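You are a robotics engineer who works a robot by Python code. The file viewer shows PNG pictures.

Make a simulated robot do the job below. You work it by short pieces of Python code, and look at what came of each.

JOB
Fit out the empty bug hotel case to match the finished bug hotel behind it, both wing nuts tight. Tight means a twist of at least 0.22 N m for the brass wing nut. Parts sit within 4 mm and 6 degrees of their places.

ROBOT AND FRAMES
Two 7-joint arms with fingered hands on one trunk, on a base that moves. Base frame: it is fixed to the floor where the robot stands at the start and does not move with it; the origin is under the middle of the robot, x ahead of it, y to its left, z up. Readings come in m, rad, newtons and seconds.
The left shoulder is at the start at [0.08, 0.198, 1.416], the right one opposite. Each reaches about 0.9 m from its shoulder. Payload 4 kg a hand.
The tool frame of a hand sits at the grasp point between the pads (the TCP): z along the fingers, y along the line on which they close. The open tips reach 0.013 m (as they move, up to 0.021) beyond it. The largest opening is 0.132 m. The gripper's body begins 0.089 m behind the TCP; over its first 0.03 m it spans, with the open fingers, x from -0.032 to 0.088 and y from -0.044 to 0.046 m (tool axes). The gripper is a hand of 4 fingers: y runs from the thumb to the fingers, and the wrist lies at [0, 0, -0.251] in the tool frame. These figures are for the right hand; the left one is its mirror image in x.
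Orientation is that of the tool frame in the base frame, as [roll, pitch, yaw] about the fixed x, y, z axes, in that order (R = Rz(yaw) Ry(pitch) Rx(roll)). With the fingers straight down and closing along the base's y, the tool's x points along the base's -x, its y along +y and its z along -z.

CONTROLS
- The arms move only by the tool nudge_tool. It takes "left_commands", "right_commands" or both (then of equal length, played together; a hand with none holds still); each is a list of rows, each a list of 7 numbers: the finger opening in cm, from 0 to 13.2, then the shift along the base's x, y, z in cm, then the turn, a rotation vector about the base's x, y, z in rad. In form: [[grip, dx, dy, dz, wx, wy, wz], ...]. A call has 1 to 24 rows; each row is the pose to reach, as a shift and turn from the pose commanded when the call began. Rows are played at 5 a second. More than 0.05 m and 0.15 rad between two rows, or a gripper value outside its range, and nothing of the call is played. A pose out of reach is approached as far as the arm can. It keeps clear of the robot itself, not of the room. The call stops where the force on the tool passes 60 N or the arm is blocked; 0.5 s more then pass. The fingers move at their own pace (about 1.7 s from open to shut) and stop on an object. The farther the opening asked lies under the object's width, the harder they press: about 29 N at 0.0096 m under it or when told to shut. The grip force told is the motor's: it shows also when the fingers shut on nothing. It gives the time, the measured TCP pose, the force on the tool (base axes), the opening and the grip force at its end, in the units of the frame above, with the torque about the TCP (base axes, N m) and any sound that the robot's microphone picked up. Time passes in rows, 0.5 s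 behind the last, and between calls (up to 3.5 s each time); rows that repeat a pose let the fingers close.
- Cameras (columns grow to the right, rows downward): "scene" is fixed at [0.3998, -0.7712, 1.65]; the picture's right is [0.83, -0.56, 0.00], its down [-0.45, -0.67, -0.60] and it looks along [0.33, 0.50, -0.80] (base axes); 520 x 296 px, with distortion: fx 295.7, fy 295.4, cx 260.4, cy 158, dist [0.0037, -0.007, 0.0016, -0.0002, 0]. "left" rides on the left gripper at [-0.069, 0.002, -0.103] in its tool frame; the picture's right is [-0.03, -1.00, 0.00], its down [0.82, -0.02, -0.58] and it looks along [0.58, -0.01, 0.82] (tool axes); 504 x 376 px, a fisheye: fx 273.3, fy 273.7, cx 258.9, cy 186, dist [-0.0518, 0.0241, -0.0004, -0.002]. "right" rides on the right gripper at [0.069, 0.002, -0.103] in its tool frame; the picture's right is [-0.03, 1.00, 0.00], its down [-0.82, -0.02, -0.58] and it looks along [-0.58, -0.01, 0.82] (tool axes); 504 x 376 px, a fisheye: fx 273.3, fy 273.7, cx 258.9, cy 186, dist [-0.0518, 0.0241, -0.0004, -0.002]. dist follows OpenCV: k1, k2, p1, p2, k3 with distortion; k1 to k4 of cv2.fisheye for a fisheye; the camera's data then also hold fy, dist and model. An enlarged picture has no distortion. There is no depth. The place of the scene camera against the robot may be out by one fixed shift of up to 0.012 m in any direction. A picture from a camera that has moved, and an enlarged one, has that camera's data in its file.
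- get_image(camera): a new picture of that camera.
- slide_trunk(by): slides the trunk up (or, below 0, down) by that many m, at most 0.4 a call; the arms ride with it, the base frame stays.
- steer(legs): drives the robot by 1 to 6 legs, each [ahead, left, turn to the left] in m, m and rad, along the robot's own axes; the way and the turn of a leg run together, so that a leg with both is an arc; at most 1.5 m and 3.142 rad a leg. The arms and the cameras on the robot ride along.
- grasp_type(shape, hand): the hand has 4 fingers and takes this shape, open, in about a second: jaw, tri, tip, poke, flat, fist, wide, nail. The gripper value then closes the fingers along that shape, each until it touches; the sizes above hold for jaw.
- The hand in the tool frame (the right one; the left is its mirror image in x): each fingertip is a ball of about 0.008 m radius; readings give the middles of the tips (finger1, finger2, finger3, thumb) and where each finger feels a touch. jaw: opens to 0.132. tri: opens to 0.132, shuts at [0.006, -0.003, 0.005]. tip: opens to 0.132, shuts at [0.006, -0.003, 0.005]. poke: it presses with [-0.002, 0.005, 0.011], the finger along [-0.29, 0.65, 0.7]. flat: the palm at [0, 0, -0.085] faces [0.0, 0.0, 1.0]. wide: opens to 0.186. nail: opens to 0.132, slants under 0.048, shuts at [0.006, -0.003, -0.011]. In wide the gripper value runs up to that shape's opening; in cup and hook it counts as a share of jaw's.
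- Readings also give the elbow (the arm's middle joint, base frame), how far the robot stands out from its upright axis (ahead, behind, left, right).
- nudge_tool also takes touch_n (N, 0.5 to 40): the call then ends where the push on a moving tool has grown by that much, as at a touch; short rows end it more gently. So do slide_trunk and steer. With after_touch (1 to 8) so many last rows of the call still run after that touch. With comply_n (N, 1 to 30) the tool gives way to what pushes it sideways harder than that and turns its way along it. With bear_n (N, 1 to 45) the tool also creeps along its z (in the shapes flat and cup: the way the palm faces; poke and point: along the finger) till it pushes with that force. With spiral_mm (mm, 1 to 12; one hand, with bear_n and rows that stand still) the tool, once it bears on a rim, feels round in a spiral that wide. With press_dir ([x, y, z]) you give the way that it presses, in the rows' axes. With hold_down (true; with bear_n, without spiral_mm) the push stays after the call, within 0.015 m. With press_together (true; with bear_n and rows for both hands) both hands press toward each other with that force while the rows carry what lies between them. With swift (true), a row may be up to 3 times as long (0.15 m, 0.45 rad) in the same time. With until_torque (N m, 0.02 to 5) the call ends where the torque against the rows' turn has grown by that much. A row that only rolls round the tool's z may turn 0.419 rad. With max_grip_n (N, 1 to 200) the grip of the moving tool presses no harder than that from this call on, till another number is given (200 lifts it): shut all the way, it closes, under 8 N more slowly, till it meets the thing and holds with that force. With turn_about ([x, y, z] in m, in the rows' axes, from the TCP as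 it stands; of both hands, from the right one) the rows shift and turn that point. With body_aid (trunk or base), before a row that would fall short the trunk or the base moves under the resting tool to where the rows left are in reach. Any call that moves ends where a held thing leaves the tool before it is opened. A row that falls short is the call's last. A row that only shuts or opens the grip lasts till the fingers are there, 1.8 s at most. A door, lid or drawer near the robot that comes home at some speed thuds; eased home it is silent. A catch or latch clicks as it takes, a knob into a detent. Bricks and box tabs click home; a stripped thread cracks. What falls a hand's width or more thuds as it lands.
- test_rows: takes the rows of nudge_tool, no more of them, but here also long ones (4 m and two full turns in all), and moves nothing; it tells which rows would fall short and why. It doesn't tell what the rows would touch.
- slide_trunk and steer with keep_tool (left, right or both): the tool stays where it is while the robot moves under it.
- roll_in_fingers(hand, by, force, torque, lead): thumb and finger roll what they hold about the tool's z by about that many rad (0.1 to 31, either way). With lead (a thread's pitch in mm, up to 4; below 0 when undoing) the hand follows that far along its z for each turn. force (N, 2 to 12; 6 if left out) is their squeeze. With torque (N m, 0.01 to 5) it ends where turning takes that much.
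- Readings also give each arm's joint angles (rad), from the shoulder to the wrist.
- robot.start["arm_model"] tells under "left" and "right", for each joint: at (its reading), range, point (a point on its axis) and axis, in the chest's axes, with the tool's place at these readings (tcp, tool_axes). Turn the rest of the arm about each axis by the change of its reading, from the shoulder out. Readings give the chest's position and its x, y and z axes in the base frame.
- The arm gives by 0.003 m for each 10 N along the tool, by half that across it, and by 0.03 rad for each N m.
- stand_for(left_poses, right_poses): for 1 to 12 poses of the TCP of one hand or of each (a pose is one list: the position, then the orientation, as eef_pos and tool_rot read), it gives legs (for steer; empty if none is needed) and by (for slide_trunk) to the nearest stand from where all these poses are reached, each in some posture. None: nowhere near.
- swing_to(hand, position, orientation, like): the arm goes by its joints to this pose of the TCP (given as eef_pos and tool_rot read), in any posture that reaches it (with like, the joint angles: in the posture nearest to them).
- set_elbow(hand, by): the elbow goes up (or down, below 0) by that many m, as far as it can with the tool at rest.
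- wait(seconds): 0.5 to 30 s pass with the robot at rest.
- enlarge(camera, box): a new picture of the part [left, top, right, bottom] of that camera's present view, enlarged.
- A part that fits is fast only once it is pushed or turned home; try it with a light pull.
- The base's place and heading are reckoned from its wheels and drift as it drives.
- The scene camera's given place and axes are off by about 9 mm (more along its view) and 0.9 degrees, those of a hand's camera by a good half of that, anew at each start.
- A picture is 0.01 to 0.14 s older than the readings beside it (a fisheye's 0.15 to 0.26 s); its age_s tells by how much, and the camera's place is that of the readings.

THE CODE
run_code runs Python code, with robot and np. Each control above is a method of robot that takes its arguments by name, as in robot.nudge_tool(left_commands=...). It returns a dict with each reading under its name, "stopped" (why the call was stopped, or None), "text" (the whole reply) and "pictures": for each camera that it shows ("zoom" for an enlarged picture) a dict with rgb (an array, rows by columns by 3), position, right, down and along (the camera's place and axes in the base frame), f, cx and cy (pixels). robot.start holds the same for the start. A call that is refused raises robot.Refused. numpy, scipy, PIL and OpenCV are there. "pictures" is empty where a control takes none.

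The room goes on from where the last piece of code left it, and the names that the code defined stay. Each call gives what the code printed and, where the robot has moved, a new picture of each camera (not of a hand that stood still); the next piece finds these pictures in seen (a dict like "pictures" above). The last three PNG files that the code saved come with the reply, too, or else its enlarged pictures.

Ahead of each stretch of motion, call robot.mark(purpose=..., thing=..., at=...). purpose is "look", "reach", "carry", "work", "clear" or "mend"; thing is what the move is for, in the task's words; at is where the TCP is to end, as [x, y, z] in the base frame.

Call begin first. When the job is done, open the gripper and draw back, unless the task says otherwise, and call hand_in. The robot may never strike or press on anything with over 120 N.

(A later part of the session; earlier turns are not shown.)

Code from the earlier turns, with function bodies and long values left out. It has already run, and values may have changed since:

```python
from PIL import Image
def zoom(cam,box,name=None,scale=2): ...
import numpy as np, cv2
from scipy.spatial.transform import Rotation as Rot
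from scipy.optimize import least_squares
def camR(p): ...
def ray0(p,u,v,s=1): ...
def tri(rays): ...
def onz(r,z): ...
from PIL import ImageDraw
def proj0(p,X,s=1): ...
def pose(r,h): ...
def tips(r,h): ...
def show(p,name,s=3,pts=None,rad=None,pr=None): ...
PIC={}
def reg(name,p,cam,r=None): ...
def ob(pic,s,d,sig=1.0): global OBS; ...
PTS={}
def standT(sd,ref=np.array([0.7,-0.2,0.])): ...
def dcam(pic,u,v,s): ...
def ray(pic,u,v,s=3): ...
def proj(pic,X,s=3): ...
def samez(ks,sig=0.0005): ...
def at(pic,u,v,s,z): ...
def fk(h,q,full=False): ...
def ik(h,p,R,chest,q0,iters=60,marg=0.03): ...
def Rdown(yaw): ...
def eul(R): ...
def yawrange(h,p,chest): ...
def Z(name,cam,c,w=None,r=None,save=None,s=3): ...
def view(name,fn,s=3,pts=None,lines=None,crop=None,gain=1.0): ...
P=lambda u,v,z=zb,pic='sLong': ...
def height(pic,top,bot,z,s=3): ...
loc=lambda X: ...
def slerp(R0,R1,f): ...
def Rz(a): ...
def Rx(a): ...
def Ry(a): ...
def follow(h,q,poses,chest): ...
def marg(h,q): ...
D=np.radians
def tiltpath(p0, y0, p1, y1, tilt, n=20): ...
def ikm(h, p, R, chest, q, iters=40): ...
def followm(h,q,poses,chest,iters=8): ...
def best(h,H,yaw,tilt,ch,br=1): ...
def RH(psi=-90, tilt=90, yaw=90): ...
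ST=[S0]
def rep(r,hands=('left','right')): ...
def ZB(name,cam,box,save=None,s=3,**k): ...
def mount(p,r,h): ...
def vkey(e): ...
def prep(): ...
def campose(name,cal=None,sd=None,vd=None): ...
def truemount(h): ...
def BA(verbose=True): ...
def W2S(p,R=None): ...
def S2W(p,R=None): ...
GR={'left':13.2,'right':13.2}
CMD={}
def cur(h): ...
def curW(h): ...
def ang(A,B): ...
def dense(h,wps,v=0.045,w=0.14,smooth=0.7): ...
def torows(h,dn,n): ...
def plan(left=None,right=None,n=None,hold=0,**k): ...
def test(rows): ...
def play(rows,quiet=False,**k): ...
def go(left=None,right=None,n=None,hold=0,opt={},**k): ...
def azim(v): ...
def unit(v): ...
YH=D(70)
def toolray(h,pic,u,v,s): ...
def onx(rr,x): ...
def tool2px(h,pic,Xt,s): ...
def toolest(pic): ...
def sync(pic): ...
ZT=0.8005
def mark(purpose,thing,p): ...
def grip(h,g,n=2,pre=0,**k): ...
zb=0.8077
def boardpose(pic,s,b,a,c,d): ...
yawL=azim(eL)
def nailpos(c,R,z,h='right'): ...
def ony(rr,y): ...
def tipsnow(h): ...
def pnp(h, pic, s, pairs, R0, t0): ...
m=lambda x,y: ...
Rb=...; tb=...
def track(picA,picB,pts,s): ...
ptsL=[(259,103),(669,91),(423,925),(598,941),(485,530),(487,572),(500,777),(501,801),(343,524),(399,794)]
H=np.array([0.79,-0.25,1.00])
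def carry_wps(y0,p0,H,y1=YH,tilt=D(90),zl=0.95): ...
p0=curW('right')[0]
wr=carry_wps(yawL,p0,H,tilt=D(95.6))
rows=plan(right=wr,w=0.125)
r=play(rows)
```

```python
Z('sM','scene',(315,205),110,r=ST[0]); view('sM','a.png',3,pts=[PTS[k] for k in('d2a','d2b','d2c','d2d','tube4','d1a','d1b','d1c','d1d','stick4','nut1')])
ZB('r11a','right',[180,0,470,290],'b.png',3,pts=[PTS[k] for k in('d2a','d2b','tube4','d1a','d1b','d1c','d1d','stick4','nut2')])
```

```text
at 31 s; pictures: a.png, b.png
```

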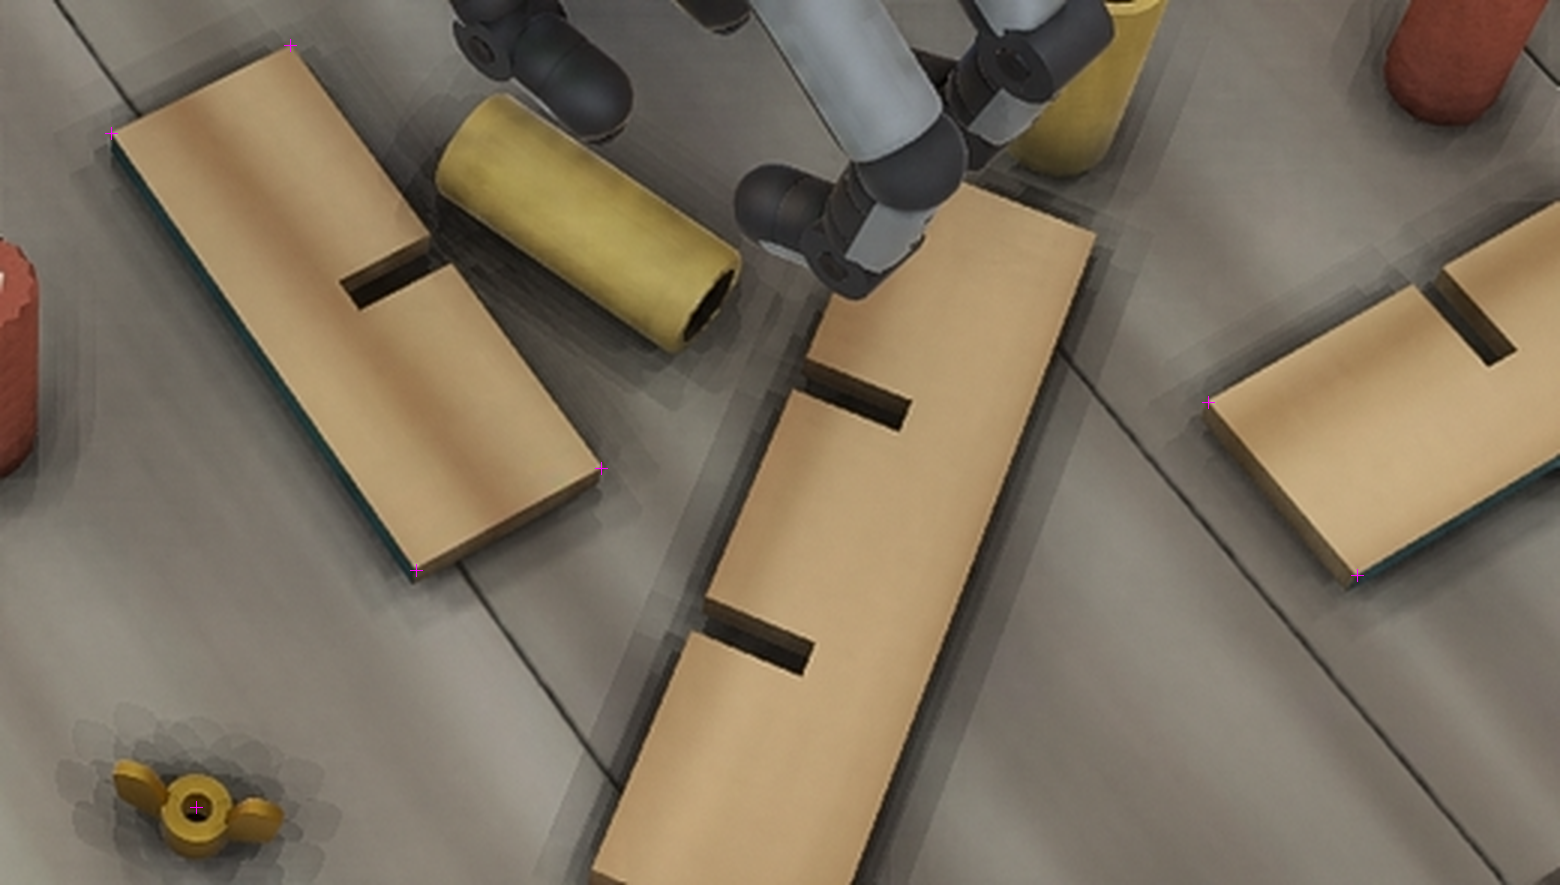

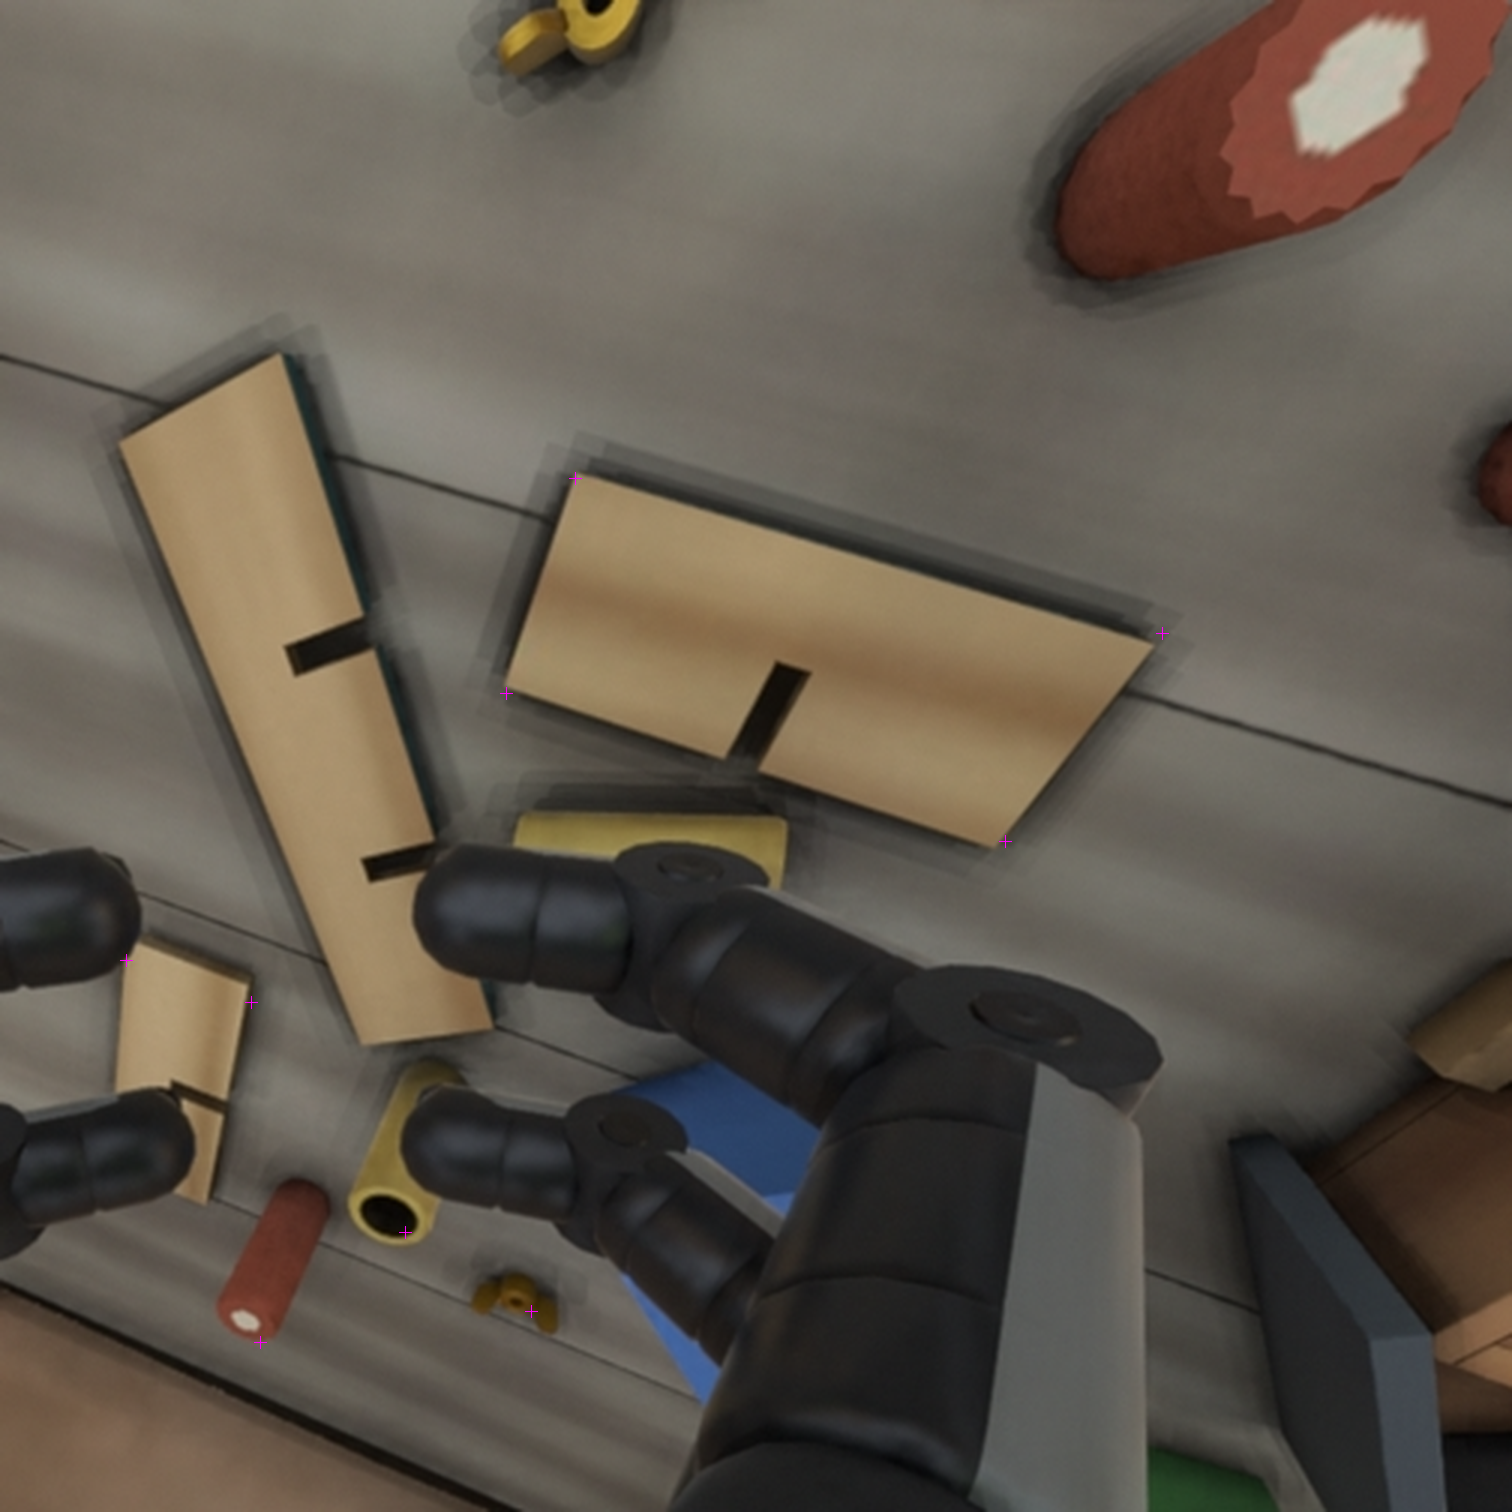

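```python
print([ (k,np.round(PIC['r11a']['p']['position']-PIC['r11a']['o0'],4)) for k in 'a'])
pts=[((907+5,400),(28.5,0)),((901,431),(37.5,0))]
Q=lambda u,v:at('sM',u,v,3,zb)
s1,s2,s3,s4=Q(912,400),Q(901,431),Q(815,644),Q(802,676); cL=(s1+s2+s3+s4)/4; t1,t2=Q(592,868),Q(806,355); fe=Q(1095,234)
eL=unit(s1+s2-s3-s4); eL2=unit(t2-t1); print(cL,np.degrees(azim(eL)),np.degrees(azim(eL2)),(t1-cL)@eL,(fe-cL)@eL,np.cross(eL,t1-cL)[2],np.cross(eL,fe-cL)[2])
eL=unit(eL+eL2); yawL=azim(eL)
fr=[at('r1a',900,11,3,ZT),at('r1a',1500,41,3,ZT),at('r2a',30,352,2,ZT),at('r2a',990,97,2,ZT),at('l1a',100,1172,3,ZT),at('l1a',1300,1247,3,ZT),at('sLong',10,690,3,ZT)]; print(np.array(fr))
print('right edge',at('r1a',5,580,3,ZT),at('r1a',270,1500,3,ZT),at('sLong',1172,768,3,ZT),at('sLong2',1228,520,3,ZT))
print('tube',at('sM',712,303,3,ZT+0.013),at('sM',470,140,3,ZT+0.013))
Z('sEdge','scene',(262,250),86,r=ST[0]); view('sEdge','a.png',2,gain=1.3,lines=[(fr[2],fr[5])])
```

```text
[('a', array([-0.0001, -0.0009,  0.    ]))]
[ 0.7808 -0.5371  0.8077] 30.274130999029797 30.442933500109728 -0.09781297042097126 0.09752136044368247 0.025133589034197854 -0.024175241493821158
[[ 0.5578 -0.4698  0.8005]
 [ 0.564  -0.363   0.8005]
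 [ 0.5454 -0.6543  0.8005]
 [ 0.5573 -0.4803  0.8005]
 [ 0.5854 -0.0297  0.8005]
 [ 0.5657 -0.3228  0.8005]
 [ 0.5506 -0.5556  0.8005]]
right edge [ 0.6366 -0.6623  0.8005] [ 0.8863 -0.6783  0.8005] [ 0.6937 -0.6659  0.8005] [ 0.8426 -0.6756  0.8005]
tube [ 0.7887 -0.4757  0.8135] [ 0.7696 -0.4104  0.8135]
at 31 s; pictures: a.png
```

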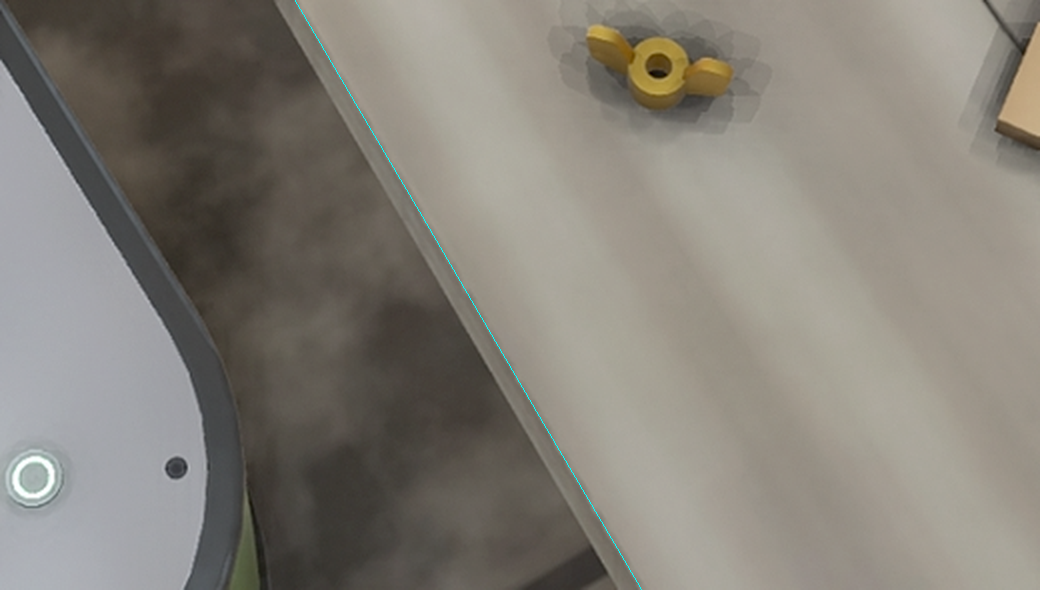

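```python
def camW(pic): return campose(pic)
def camT(pic): return truemount(PIC[pic]['cam'])
def pj(pic,cam,X):
    o,R=cam; p=PIC[pic]['p']; Y=(X-o)@R; return np.c_[p['f']*Y[:,0]/Y[:,2]+p['cx'],p['f']*Y[:,1]/Y[:,2]+p['cy']],Y[:,2]
def edgefit(pics,segs,t0,R0,dof=(1,1,0,0,0,1),rngs=(10,5,2.5,2),cam=camW,step=0.002,thr=5,save=None,s=2,quiet=False,gain=1.2):
    if isinstance(pics,str): pics=[pics]
    M=[];Tn=[]
    for a,b in segs:
        a=np.array(a,float);b=np.array(b,float); L=np.linalg.norm(b-a); n=max(1,int(L/step))
        for f in (np.arange(n)+0.5)/n: M.append(a+(b-a)*f); Tn.append((b-a)/L)
    M=np.array(M);Tn=np.array(Tn); dof=np.array(dof,bool); x=np.zeros(6); cams={p:cam(p) for p in pics}
    def tf(x): return t0+x[:3],Rot.from_rotvec(x[3:]).as_matrix()@R0
    for rng in rngs:
        t,R=tf(x); data=[]
        for pic in pics:
            img=cv2.GaussianBlur(PIC[pic]['p']['rgb'].astype(np.float32),(0,0),0.7); Hh,Ww=img.shape[:2]
            uv,z=pj(pic,cams[pic],M@R.T+t); uv2,_=pj(pic,cams[pic],(M+Tn*1e-4)@R.T+t); tg=uv2-uv; tg/=np.linalg.norm(tg,axis=1)[:,None]+1e-12; nr=np.c_[-tg[:,1],tg[:,0]]
            ok=(z>0.02)&(uv[:,0]>3)&(uv[:,0]<Ww-4)&(uv[:,1]>3)&(uv[:,1]<Hh-4)
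            if ok.sum()==0: continue
            ds=np.arange(-rng-1,rng+1.01,0.25); prof=0
            for k in(-1.5,0,1.5):
                G=uv[ok,None]+nr[ok,None]*ds[None,:,None]+tg[ok,None]*k
                prof=prof+cv2.remap(img,G[...,0].astype(np.float32),G[...,1].astype(np.float32),cv2.INTER_CUBIC,borderMode=cv2.BORDER_REPLICATE)/3
            g=np.linalg.norm(prof[:,4:]-prof[:,:-4],axis=2); dd=ds[2:-2]; j=(g*np.exp(-0.5*(dd/rng)**2)).argmax(1); j=np.clip(j,2,len(dd)-3); ii=np.arange(len(j))
            for _ in range(3): j=np.clip(j+(g[ii,j+1]>g[ii,j])*1-(g[ii,j-1]>np.maximum(g[ii,j],g[ii,j+1]))*1,2,len(dd)-3)
            a,b,c=g[ii,j-2],g[ii,j],g[ii,j+2]; off=np.clip(0.5*(a-c)/np.minimum(a-2*b+c,-1e-6),-1,1)*0.5
            good=(b>thr)&(np.abs(dd[j])<rng); idx=np.where(ok)[0][good]
            data.append((pic,idx,uv[idx]+nr[idx]*(dd[j]+off)[good,None],nr[idx]))
        def f(y):
            xx=x.copy(); xx[dof]=y; t,R=tf(xx)
            return np.concatenate([((pj(pic,cams[pic],M[idx]@R.T+t)[0]-q)*nr).sum(1) for pic,idx,q,nr in data])
        so=least_squares(f,x[dof],loss='cauchy',f_scale=max(0.4,rng/6),x_scale=np.array([.001]*3+[.01]*3)[dof]); x[dof]=so.x
    t,R=tf(x); inl=np.abs(so.fun)<1
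    if not quiet: print('fit',pics,'shift mm',np.round(x[:3]*1000,2),'deg',np.round(np.degrees(x[3:]),2),'inl',int(inl.sum()),'/',len(inl),'/',len(M),'rms',round(float(np.sqrt(np.mean(so.fun[inl]**2))),2))
    if save: overlay(pics[0],segs,t,R,save,s,cam,gain)
    return t,R
def overlay(pic,segs,t,R,fn,s=2,cam=camW,gain=1.2,extra=None):
    p=PIC[pic]['p']; a=np.clip(255*(p['rgb']/255.)**(1/gain),0,255).astype(np.uint8)
    im=Image.fromarray(a); im=im.resize((im.width*s,im.height*s),Image.LANCZOS); d=ImageDraw.Draw(im); c=cam(pic)
    for sg,tt,RR,col in [(segs,t,R,(0,255,255))]+[e+((255,0,255),) for e in (extra or [])]:
        for a,b in sg:
            uv,z=pj(pic,c,np.linspace(a,b,max(2,int(np.linalg.norm(np.subtract(a,b))/0.001)))@RR.T+tt); uv=(uv+0.5)*s-0.5
            for q in uv[z>0.02]: d.point(tuple(q),fill=col)
    im.save(fn)
def poly(P,z=0,closed=True):
    P=[(x/1000,y/1000,z/1000) for x,y in P]; return list(zip(P,P[1:]+P[:1]))[:len(P) if closed else -1]
# board models: x along the length, +y toward the teal edge, z normal; origin at the middle of the body
def bface(kind,z):
    if kind=='L': return poly([(-98,-25),(98,-25),(98,25),(37.5,25),(37.5,0),(28.5,0),(28.5,25),(-28.5,25),(-28.5,0),(-37.5,0),(-37.5,25),(-98,25)],z)
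    return poly([(-65,25),(65,25),(65,-25),(4.5,-25),(4.5,0),(-4.5,0),(-4.5,-25),(-65,-25)],z)
cL,RL=edgefit('sM',bface('L',0),cL,Rz(yawL)); yawL=azim(RL[:,0]); eL=RL[:,0]
gp=cL-0.066*eL; print(gp,np.degrees(yawL)); CMD.pop('right',None)
mark('mend','long divider',[gp[0],gp[1],0.7985])
p,R=curW('right')
r=go(right=[([gp[0]+0.005,gp[1]+0.01,0.89],Rdown(yawL-0.05),5.0),([gp[0],gp[1],0.818],Rdown(yawL),5.0,0.025)],hold=1)
```

```text
fit ['sM'] shift mm [-0.27  0.27  0.  ] deg [ 0.    0.   -0.01] inl 236 / 242 / 292 rms 0.16
[ 0.7236 -0.5702  0.8077] 30.348749567862974
right meas-cmd mm [-0.4 -1.2  0.9] deg [-0.06  0.03 -0.08]
t 33.3 stopped: None
right [ 0.7283 -0.5725  0.8189] rpy [-180.    -0.1 -149.7] F [0.0, 0.5, 0.3] T [-0.03, 0.04, 0.0] w 0.0496 gf 0.0 q [ 0.52 -0.21  0.47  1.34  2.51  1.94 -0.1 ]
["right joints allow a turn about the tool's z of: [3.142, -2.967]"]
at 33 s; pictures: scene, right
```

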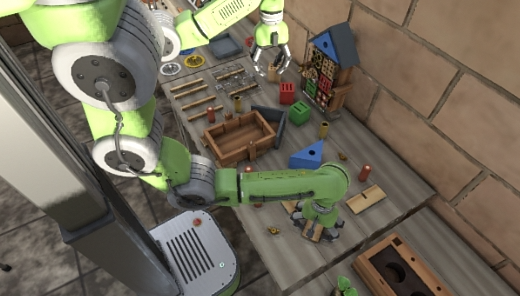

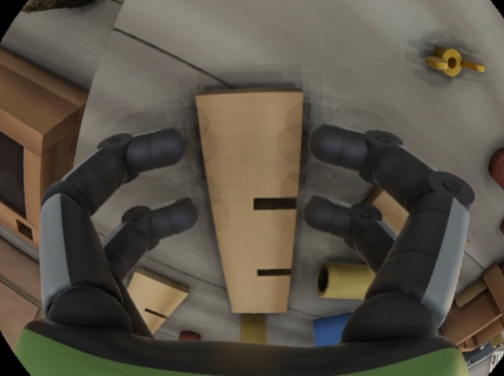

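```python
NP=[12]
def snap(h,box,save=None,s=2,**k):
    NP[0]+=1; n=f'{h[0]}{NP[0]}'; ZB(n,h,box,save,s,**k); prep(); return n
def pinch_flat(kind,c,R,eoff,yaw):
    n=snap('right',[150,30,370,330]); c,R=edgefit(n,bface(kind,0),c,R,save='a.png',s=1)
    CMD['right']=W2S(*toolest(n)); e=R[:,0]; gp=c+eoff*e; y=azim(e); y+=np.round((yaw-y)/np.pi)*np.pi; Rg=Rdown(y); gp=gp-Rg[:,1]*0.0003
    print('correction',np.round((gp-curW('right')[0])[:2]*1000,1))
    r=go(right=[([gp[0],gp[1],0.810],Rg,5.0,0.004),([gp[0],gp[1],0.793],Rg,5.0,0.003)],smooth=0,opt=dict(touch_n=5,quiet=True))
    print(r['stopped'],r['right_eef_pos'],r['right_force'],r.get('right_touch'))
    if r['stopped'] and r['right_eef_pos'][2]<0.8015:
        r=robot.nudge_tool(right_commands=[[3.6,0,0,-0.12,0,0,0],[3.6,0,0,-0.12,0,0,0]],max_grip_n=5); GR['right']=3.6
        rep(r,['right']); print(r.get('right_touch'),r['right_fingertips'])
    return c,R,gp,y
cL,RL,gp,y=pinch_flat('L',cL,RL,-0.066,yawL)
YT=D(-3.7); xedge=lambda y:0.5454+0.0645*(y+0.6543); eT=np.array([np.cos(YT),np.sin(YT),0])
z0=curW('right')[0][2]+0.001; endp=np.array([xedge(-0.611),-0.611,z0])-0.031*eT
rows=plan(right=[([0.66,-0.603,z0],Rdown(D(17))),([0.59,-0.612,z0],Rdown(D(3))),(endp,Rdown(YT))],v=0.02); print(len(rows['right']),test(rows))
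```

```text
fit ['r13'] shift mm [-1.9  -0.99  0.  ] deg [0.   0.   0.16] inl 124 / 127 / 292 rms 0.12
correction [-1.   0.3]
stopped in row 8 (right hand): the force on the tool changed by as much as was asked; the commanded pose now lies on the row's line, as far along as the tool got [0.7275, -0.5707, 0.7989] [-0.3, 0.4, 2.1] [None, [-0.018, 0.0292, -0.0016], None, None]
t 36.3 stopped: None
right [ 0.728  -0.5712  0.7985] rpy [-179.9    0.  -149.1] F [-0.2, 0.4, 1.5] T [0.04, -0.01, -0.02] w 0.0474 gf 5.0 q [ 0.52 -0.18  0.42  1.29  2.55  1.86 -0.07]
["right joints allow a turn about the tool's z of: [2.967, -2.967]"]
[[0.0181, 0.0246, -0.0073], [-0.0183, 0.0262, -0.0065], [-0.0179, -0.0251, -0.009], [0.0201, -0.0259, -0.008]] [[0.0173, 0.0309, -0.0107], [-0.0186, 0.0305, -0.0093], [-0.0186, -0.0307, -0.0106], [0.018, -0.031, -0.0098]]
13 every row is in reach
right fingertips at the last pose, as now bent (base frame): [[0.506, -0.579, 0.808], [0.541, -0.581, 0.808], [0.537, -0.643, 0.809], [0.502, -0.64, 0.808]]
at 36 s; pictures: scene, right, a.png
```

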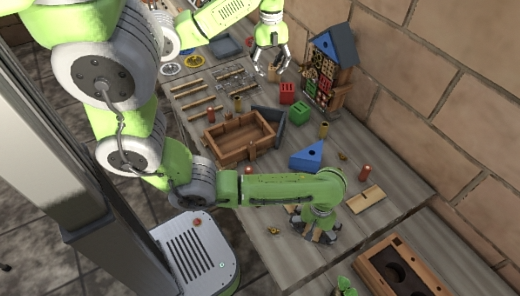

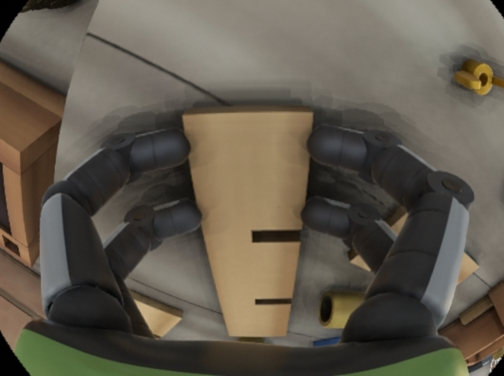

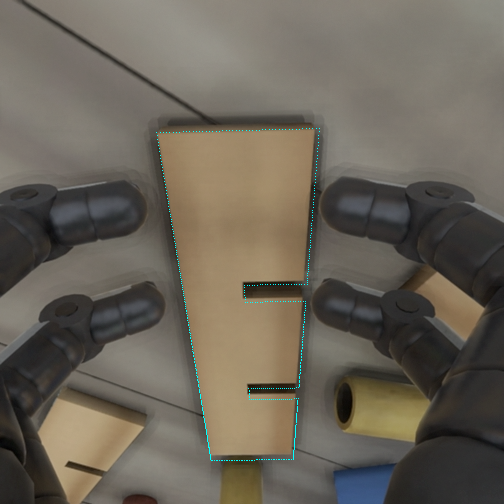

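```python
mark('carry','long divider',endp)
r=play(rows); print(r.get('right_touch'),r['right_fingertips'])
n=snap('right',[140,60,380,345],'a.png',2)
```

```text
right meas-cmd mm [-0.6  1.1  1.3] deg [-0.09  0.01  0.15]
t 39.4 stopped: None
right [ 0.5218 -0.6093  0.8008] rpy [-179.9    0.   176.5] F [0.4, -0.2, 2.1] T [0.0, -0.03, 0.01] w 0.0425 gf 4.8 q [ 1.14 -0.56  0.46  1.62  2.57  1.83 -0.08]
["right joints allow a turn about the tool's z of: [2.967, -2.967]"]
[[0.0182, 0.0251, -0.0028], [-0.0189, 0.0247, -0.0061], [-0.0187, -0.0243, -0.0066], [0.0193, -0.0246, -0.0028]] [[0.0178, 0.0288, -0.0112], [-0.0177, 0.03, -0.0107], [-0.0175, -0.0295, -0.0109], [0.0179, -0.03, -0.0103]]
at 39 s; pictures: scene, right, a.png
```

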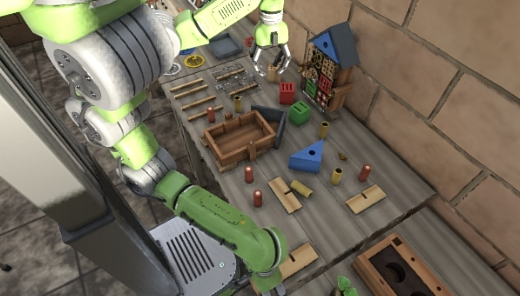

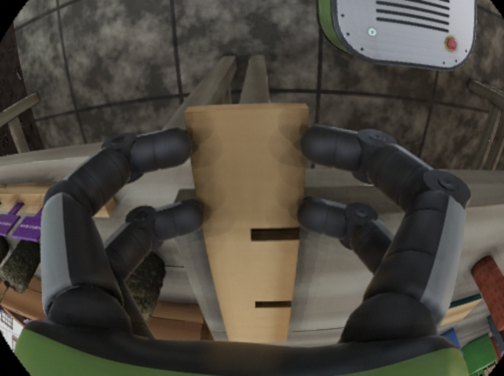

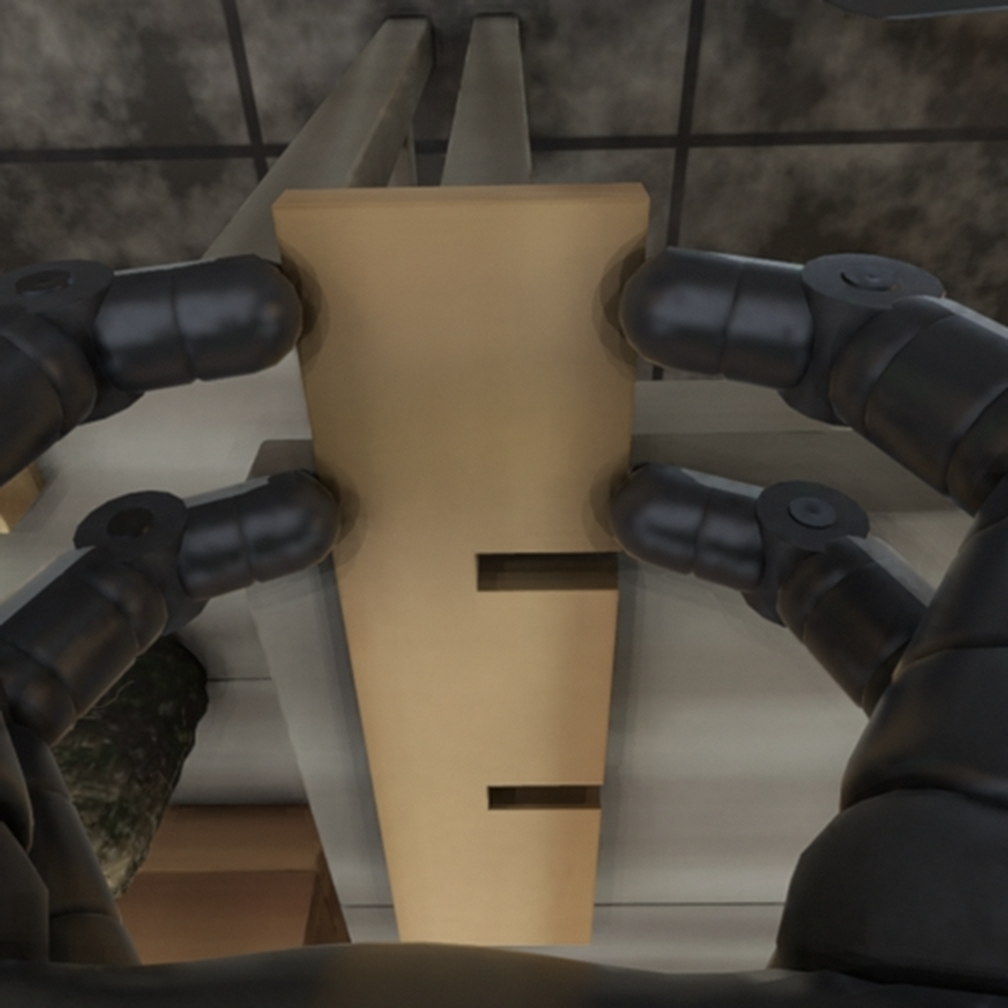

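```python
mark('reach','long divider',endp-[0,0,0.007])
def deeper(dz,g=10):
    r=robot.nudge_tool(right_commands=[[5.2,0,0,0,0,0,0],[5.2,0,0,-dz*0.5,0,0,0],[5.2,0,0,-dz,0,0,0],[5.2,0,0,-dz,0,0,0],[3.6,0,0,-dz,0,0,0],[3.6,0,0,-dz,0,0,0]],max_grip_n=g); GR['right']=3.6
    CMD.pop('right',None); rep(r,['right']); print(r.get('right_touch'),r['right_fingertips']); return r
r=deeper(0.74)
n=snap('right',[140,60,380,345])
RB0=np.diag([-1.,1,-1])  # board axes in the tool: x to the free end, teal on +y, z toward the palm
tb,Rb=edgefit(n,bface('L',3.5),np.array([-0.066,0,-0.011]),RB0,dof=(1,)*6,cam=camT,save='a.png',s=2); print(tb)
```

```text
t 42.4 stopped: stopped in row 6 (right hand): the held thing left the tool; the commanded pose is now the measured one
right [ 0.5221 -0.6116  0.7916] rpy [180.   -0.2 176.1] F [0.5, 1.1, -0.6] T [0.01, -0.01, 0.0] w 0.0326 gf 0.0 q [ 1.13 -0.55  0.44  1.6   2.58  1.8  -0.05]
["right joints allow a turn about the tool's z of: [2.967, -2.967]", 'stopped in row 6 (right hand): the held thing left the tool; the commanded pose is now the measured one']
None [[0.0182, 0.0245, -0.0118], [-0.0177, 0.0265, -0.01], [-0.0177, -0.0258, -0.0106], [0.0184, -0.026, -0.011]]
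fit ['r15'] shift mm [  4.02  -0.19 -11.85] deg [-5.46  4.52  0.22] inl 213 / 232 / 292 rms 0.23
[-0.062  -0.0002 -0.0228]
at 42 s; pictures: scene, right, a.png
```

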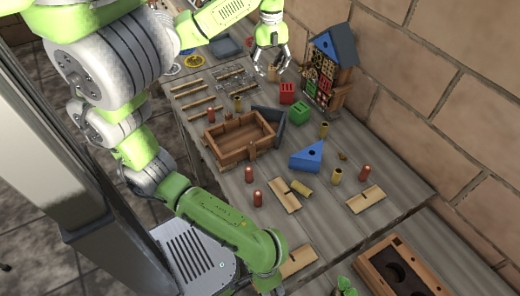

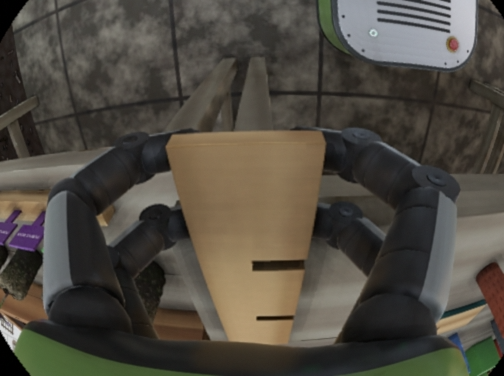

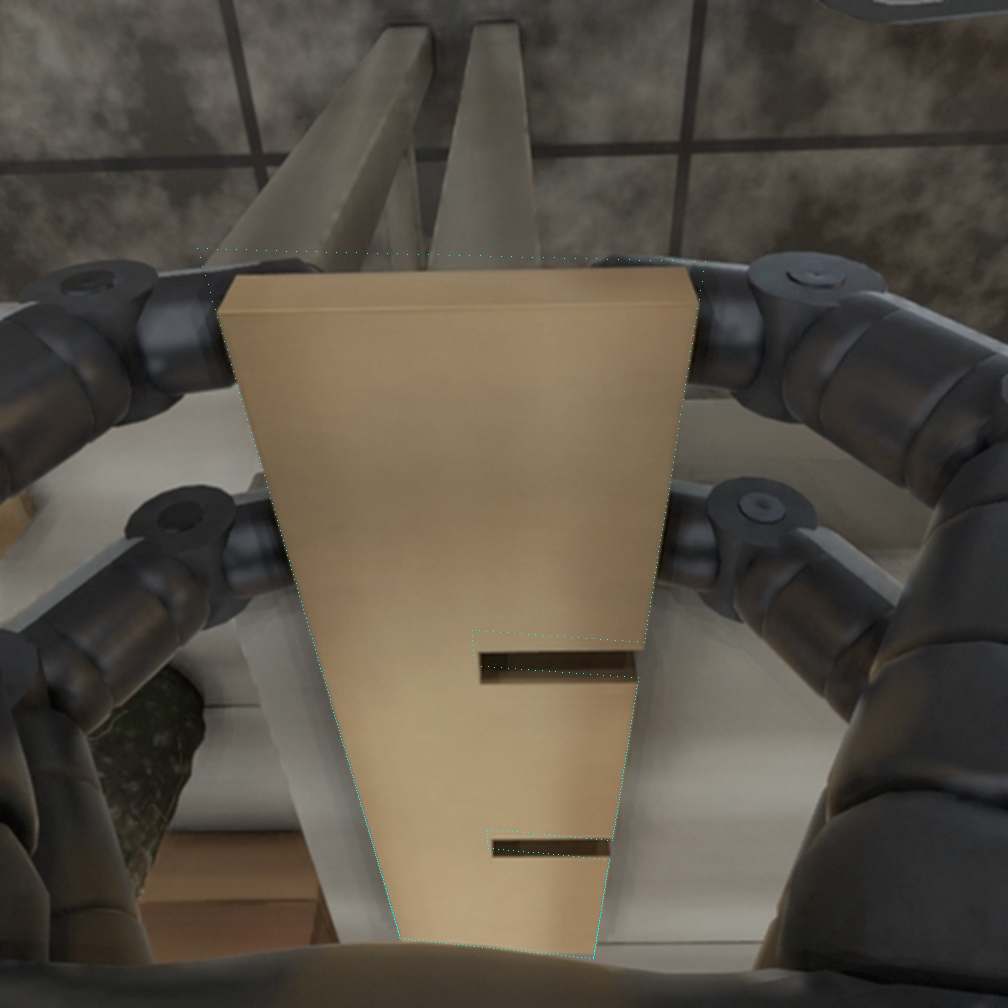

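```python
mark('mend','long divider',[0.518,-0.609,0.7945])
r=robot.nudge_tool(right_commands=[[4.1,0,0,0,0,0,0],[4.6,0,0,0.05,0,0,0],[5.1,0,0,0.15,0,0,0],[5.1,0,0,0.25,0,0,0],[5.1,0,0,0.25,0,0,0]]); GR['right']=5.1
rep(r,['right']); print(r.get('right_touch'),r['right_fingertips'])
n=snap('right',[140,60,380,345])
tb,Rb=edgefit(n,bface('L',3.5),np.array([-0.066,0,-0.010]),RB0,dof=(1,)*6,cam=camT,save='a.png',s=2); print(tb)
```

```text
t 44.0 stopped: None
right [ 0.5212 -0.6098  0.7939] rpy [180.   -0.2 176.1] F [0.1, -0.4, 0.4] T [0.02, -0.02, 0.0] w 0.0501 gf 0.1 q [ 1.13 -0.55  0.44  1.6   2.57  1.81 -0.06]
["right joints allow a turn about the tool's z of: [2.967, -2.967]"]
None [[0.0186, 0.0331, -0.0085], [-0.0181, 0.033, -0.0093], [-0.0183, -0.0331, -0.0091], [0.0178, -0.0345, -0.0091]]
fit ['r16'] shift mm [ 1.09 -0.42 -2.43] deg [-1.9  -0.33 -0.26] inl 242 / 261 / 292 rms 0.33
[-0.0649 -0.0004 -0.0124]
at 44 s; pictures: scene, right, a.png
```

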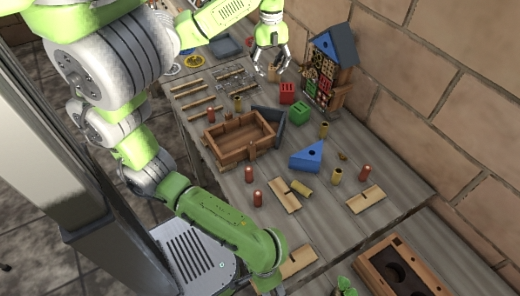

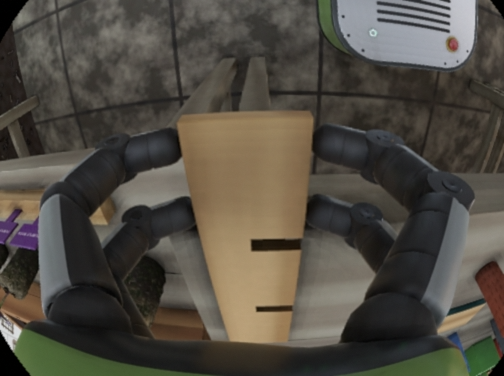

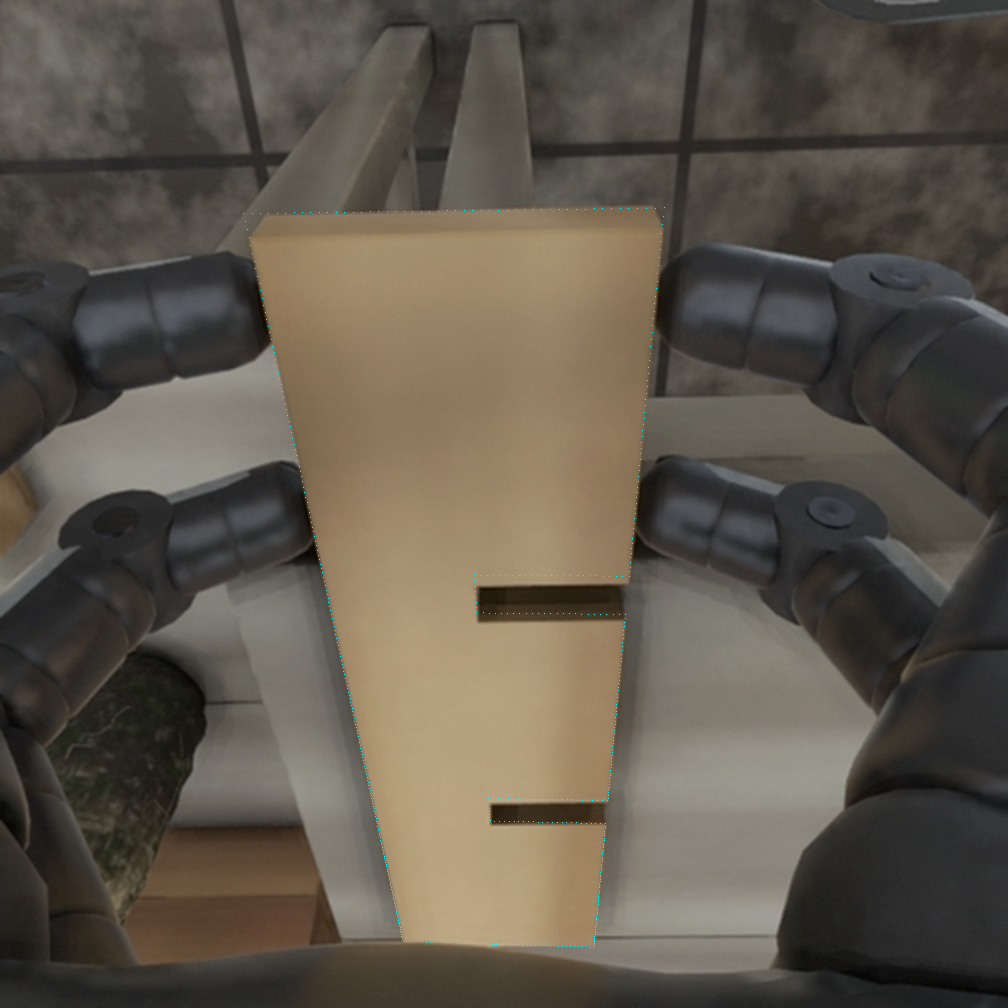

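```python
mm=lambda x,y,z=3.5:(x/1000,y/1000,z/1000)
tb,Rb=pnp('right',n,2,[(mm(-98,-25),(250,238)),(mm(-98,25),(662,227)),(mm(-37.5,0),(478,586)),(mm(-28.5,0),(478,622)),(mm(28.5,0),(491,803)),(mm(37.5,0),(491,825)),(mm(-37.5,25),(629,582)),(mm(-28.5,25),(625,621)),(mm(28.5,25),(608,801)),(mm(37.5,25),(606,823)),(mm(-98,-25,-3.5),(265,215)),(mm(-98,25,-3.5),(654,208))],RB0,np.array([-0.066,0,-0.010]))
for x in(-84,-48): print([tb+Rb@mm(x,y,0) for y in(-25,25)])
print(tipsnow('right'))
```

```text
pnp res mm [0.08 0.14 0.22 0.23 0.15 0.18 0.11 0.21 0.09 0.18 0.27 0.08] t [-0.0677 -0.0002 -0.0119] rot deg [ 0.03 -0.18 -0.23]
[array([ 0.0162, -0.0256, -0.0117]), array([ 0.0164,  0.0244, -0.0117])]
[array([-0.0198, -0.0254, -0.0118]), array([-0.0196,  0.0246, -0.0118])]
[[ 0.0175  0.0327 -0.008 ]
 [-0.0186  0.0321 -0.0082]
 [-0.0191 -0.034  -0.0082]
 [ 0.0169 -0.0344 -0.0081]]
at 44 s; pictures: scene
```

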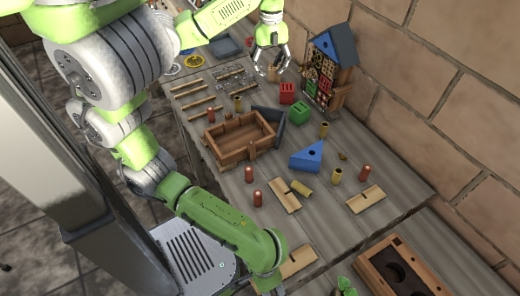

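```python
r=robot.nudge_tool(right_commands=[[5.1,0,0,0.12,0,0,0],[3.6,0,0,0.12,0,0,0],[3.6,0,0,0.12,0,0,0]],max_grip_n=7); GR['right']=3.6
rep(r,['right']); print(r.get('right_touch'),r['right_fingertips'])
```

```text
t 45.0 stopped: None
right [ 0.5223 -0.6103  0.7956] rpy [180.   -0.3 176.1] F [-0.1, 0.1, -0.6] T [0.0, -0.01, 0.0] w 0.0474 gf 6.7 q [ 1.13 -0.55  0.45  1.61  2.57  1.82 -0.06]
["right joints allow a turn about the tool's z of: [2.967, -2.967]"]
[[0.0178, 0.0255, -0.0095], [-0.0179, 0.0252, -0.0103], [-0.0182, -0.025, -0.009], [0.0177, -0.0251, -0.0101]] [[0.0185, 0.0314, -0.0102], [-0.0187, 0.0307, -0.0103], [-0.0176, -0.0305, -0.0101], [0.0195, -0.031, -0.0107]]
at 45 s; pictures: scene
```

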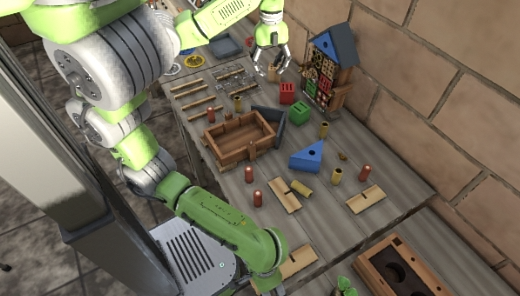

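```python
mark('carry','long divider',H)
r=robot.nudge_tool(right_commands=[[3.6,0,0,z,0,0,0] for z in(0.3,0.9,1.6,2.0)],max_grip_n=10)
rep(r,['right']); print(r.get('right_touch'),r['right_fingertips'])
n=snap('right',[140,60,380,345]); nA=n
def bsegs(kind):
    s=bface(kind,3.5); return s
tb,Rb=edgefit(n,bface('L',3.5)[:5]+bface('L',3.5)[5:11],np.array([-0.0677,0,-0.0107]),RB0,dof=(1,)*6,cam=camT,rngs=(5,3,2),save='a.png',s=2); print(tb)
for x in(-84,-48): print([tb+Rb@mm(x,y,0) for y in(-25,25)])
```

```text
t 46.3 stopped: None
right [ 0.5225 -0.6111  0.8155] rpy [180.   -0.2 176.1] F [-0.5, -0.7, -0.2] T [-0.02, 0.01, -0.02] w 0.0429 gf 10.4 q [ 1.13 -0.58  0.49  1.65  2.53  1.9  -0.1 ]
["right joints allow a turn about the tool's z of: [3.142, -2.967]"]
[[0.0174, 0.0253, -0.01], [-0.0181, 0.0252, -0.0095], [-0.0181, -0.0241, -0.0106], [0.0179, -0.0249, -0.0097]] [[0.0178, 0.0299, -0.0104], [-0.0187, 0.0307, -0.0103], [-0.0176, -0.0305, -0.0101], [0.0195, -0.031, -0.0107]]
fit ['r17'] shift mm [-0.19 -0.53  0.65] deg [-0.15  0.82  0.  ] inl 253 / 257 / 267 rms 0.18
[-0.0679 -0.0005 -0.01  ]
[array([ 0.0161, -0.0255, -0.0112]), array([ 0.0161,  0.0245, -0.0113])]
[array([-0.0199, -0.0255, -0.0107]), array([-0.0199,  0.0245, -0.0108])]
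at 46 s; pictures: scene, right, a.png
```

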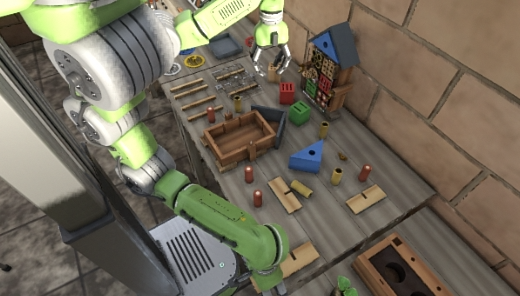

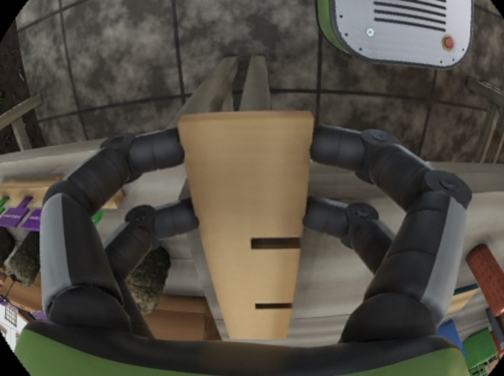

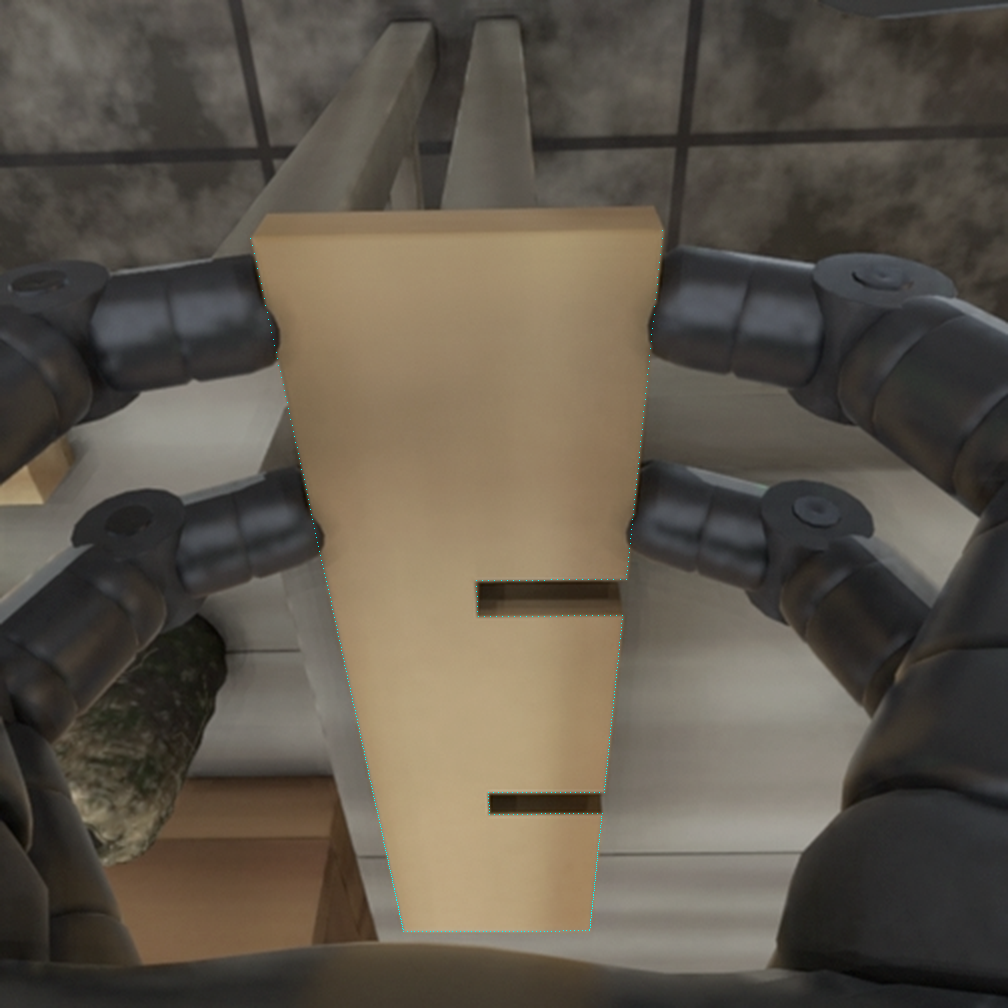

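```python
n=snap('right',[140,60,380,345]); tb,Rb=edgefit(n,bface('L',3.5)[:11],tb,Rb,dof=(1,)*6,cam=camT,rngs=(3,2))
CMD.pop('right',None)
H=np.array([0.80,-0.33,0.975])
def carry_wps(y0,p0,H,y1,tilt,zl=0.90):
    w=[(np.array([p0[0]+0.01,p0[1]+0.005,zl]),Rdown(y0),None,0.03)]; a=w[0][0]
    for f in np.linspace(0,1,7)[1:]:
        p=a*(1-f)+H*f; p[2]=zl+(H[2]-zl)*(1-(1-f)**3); ft=max(0,(f-0.1)/0.9)
        w.append((p,Rdown(y0+(y1-y0)*f)@Rx(tilt*ft),None,0.04))
    return w
p0=curW('right')[0]; wr=carry_wps(YT,p0,H,D(-110),D(-90))
rows=plan(right=wr,w=0.14); print(len(rows['right']),test(rows))
ch=np.array(ST[0]['chest position']); qs=followm('right',np.array(ST[0]['right_joint angles']),[W2S(w[0],w[1]) for w in wr],ch,30); print(np.round(qs,2))
print(fk('right',qs[-1],True)[2]+ch)
ql,ok=ikm('left',[0.77,-0.39,0.99],Rdown(D(70)),ch,ST[0]['left_joint angles'],100); print(np.round(ql,2),fk('left',ql,True)[2]+ch)
```

```text
fit ['r18'] shift mm [-0. -0.  0.] deg [-0.  0.  0.] inl 253 / 257 / 267 rms 0.18
23 right hand would fall short: row 12, 13, 14, 15, 16, 17, 18, 19, 20, 21, 22, 23 (row 12: joint 5 at its end (1 is at the shoulder); short by 0.008 m and 0.052 rad; another posture of the arm reaches the last pose; with body_aid the robot looks for a place from which the rows are in reach)
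right fingertips at the last pose, as now bent (base frame): [[0.801, -0.31, 1.004], [0.789, -0.344, 1.005], [0.789, -0.344, 0.943], [0.801, -0.31, 0.943]]
[[ 1.08 -0.66  0.63  1.83  2.32  2.27 -0.27]
 [ 0.91 -0.69  0.73  1.84  2.24  2.53  0.06]
 [ 0.95 -0.69  0.72  1.86  2.51  2.6   0.4 ]
 [ 0.95 -0.5   0.12  2.26  3.06  2.23  1.  ]
 [ 0.72 -0.58 -0.22  2.42  3.65  1.33  1.59]
 [-0.33 -0.57 -0.27  2.23  1.82  0.43  4.33]
 [-0.82 -0.25 -0.15  1.72  1.07  1.4   4.58]]
[[ 0.422  -0.4003  1.5171]
 [ 0.4222 -0.4004  1.4171]
 [ 0.3942 -0.4308  1.2543]
 [ 0.3726 -0.4543  1.0856]
 [ 0.4312 -0.3916  1.0268]
 [ 0.5686 -0.2445  0.9762]
 [ 0.6344 -0.2685  0.9761]]
[-0.84  0.4   0.46  1.02  2.22  2.41 -0.43] [[ 0.422  -0.0052  1.5169]
 [ 0.4222 -0.0053  1.4169]
 [ 0.4667 -0.0544  1.2626]
 [ 0.5681 -0.1665  1.181 ]
 [ 0.6378 -0.2436  1.177 ]
 [ 0.7701 -0.3899  1.2414]
 [ 0.77   -0.39    1.1714]]
at 46 s; pictures: scene, 112_zoom.png
```

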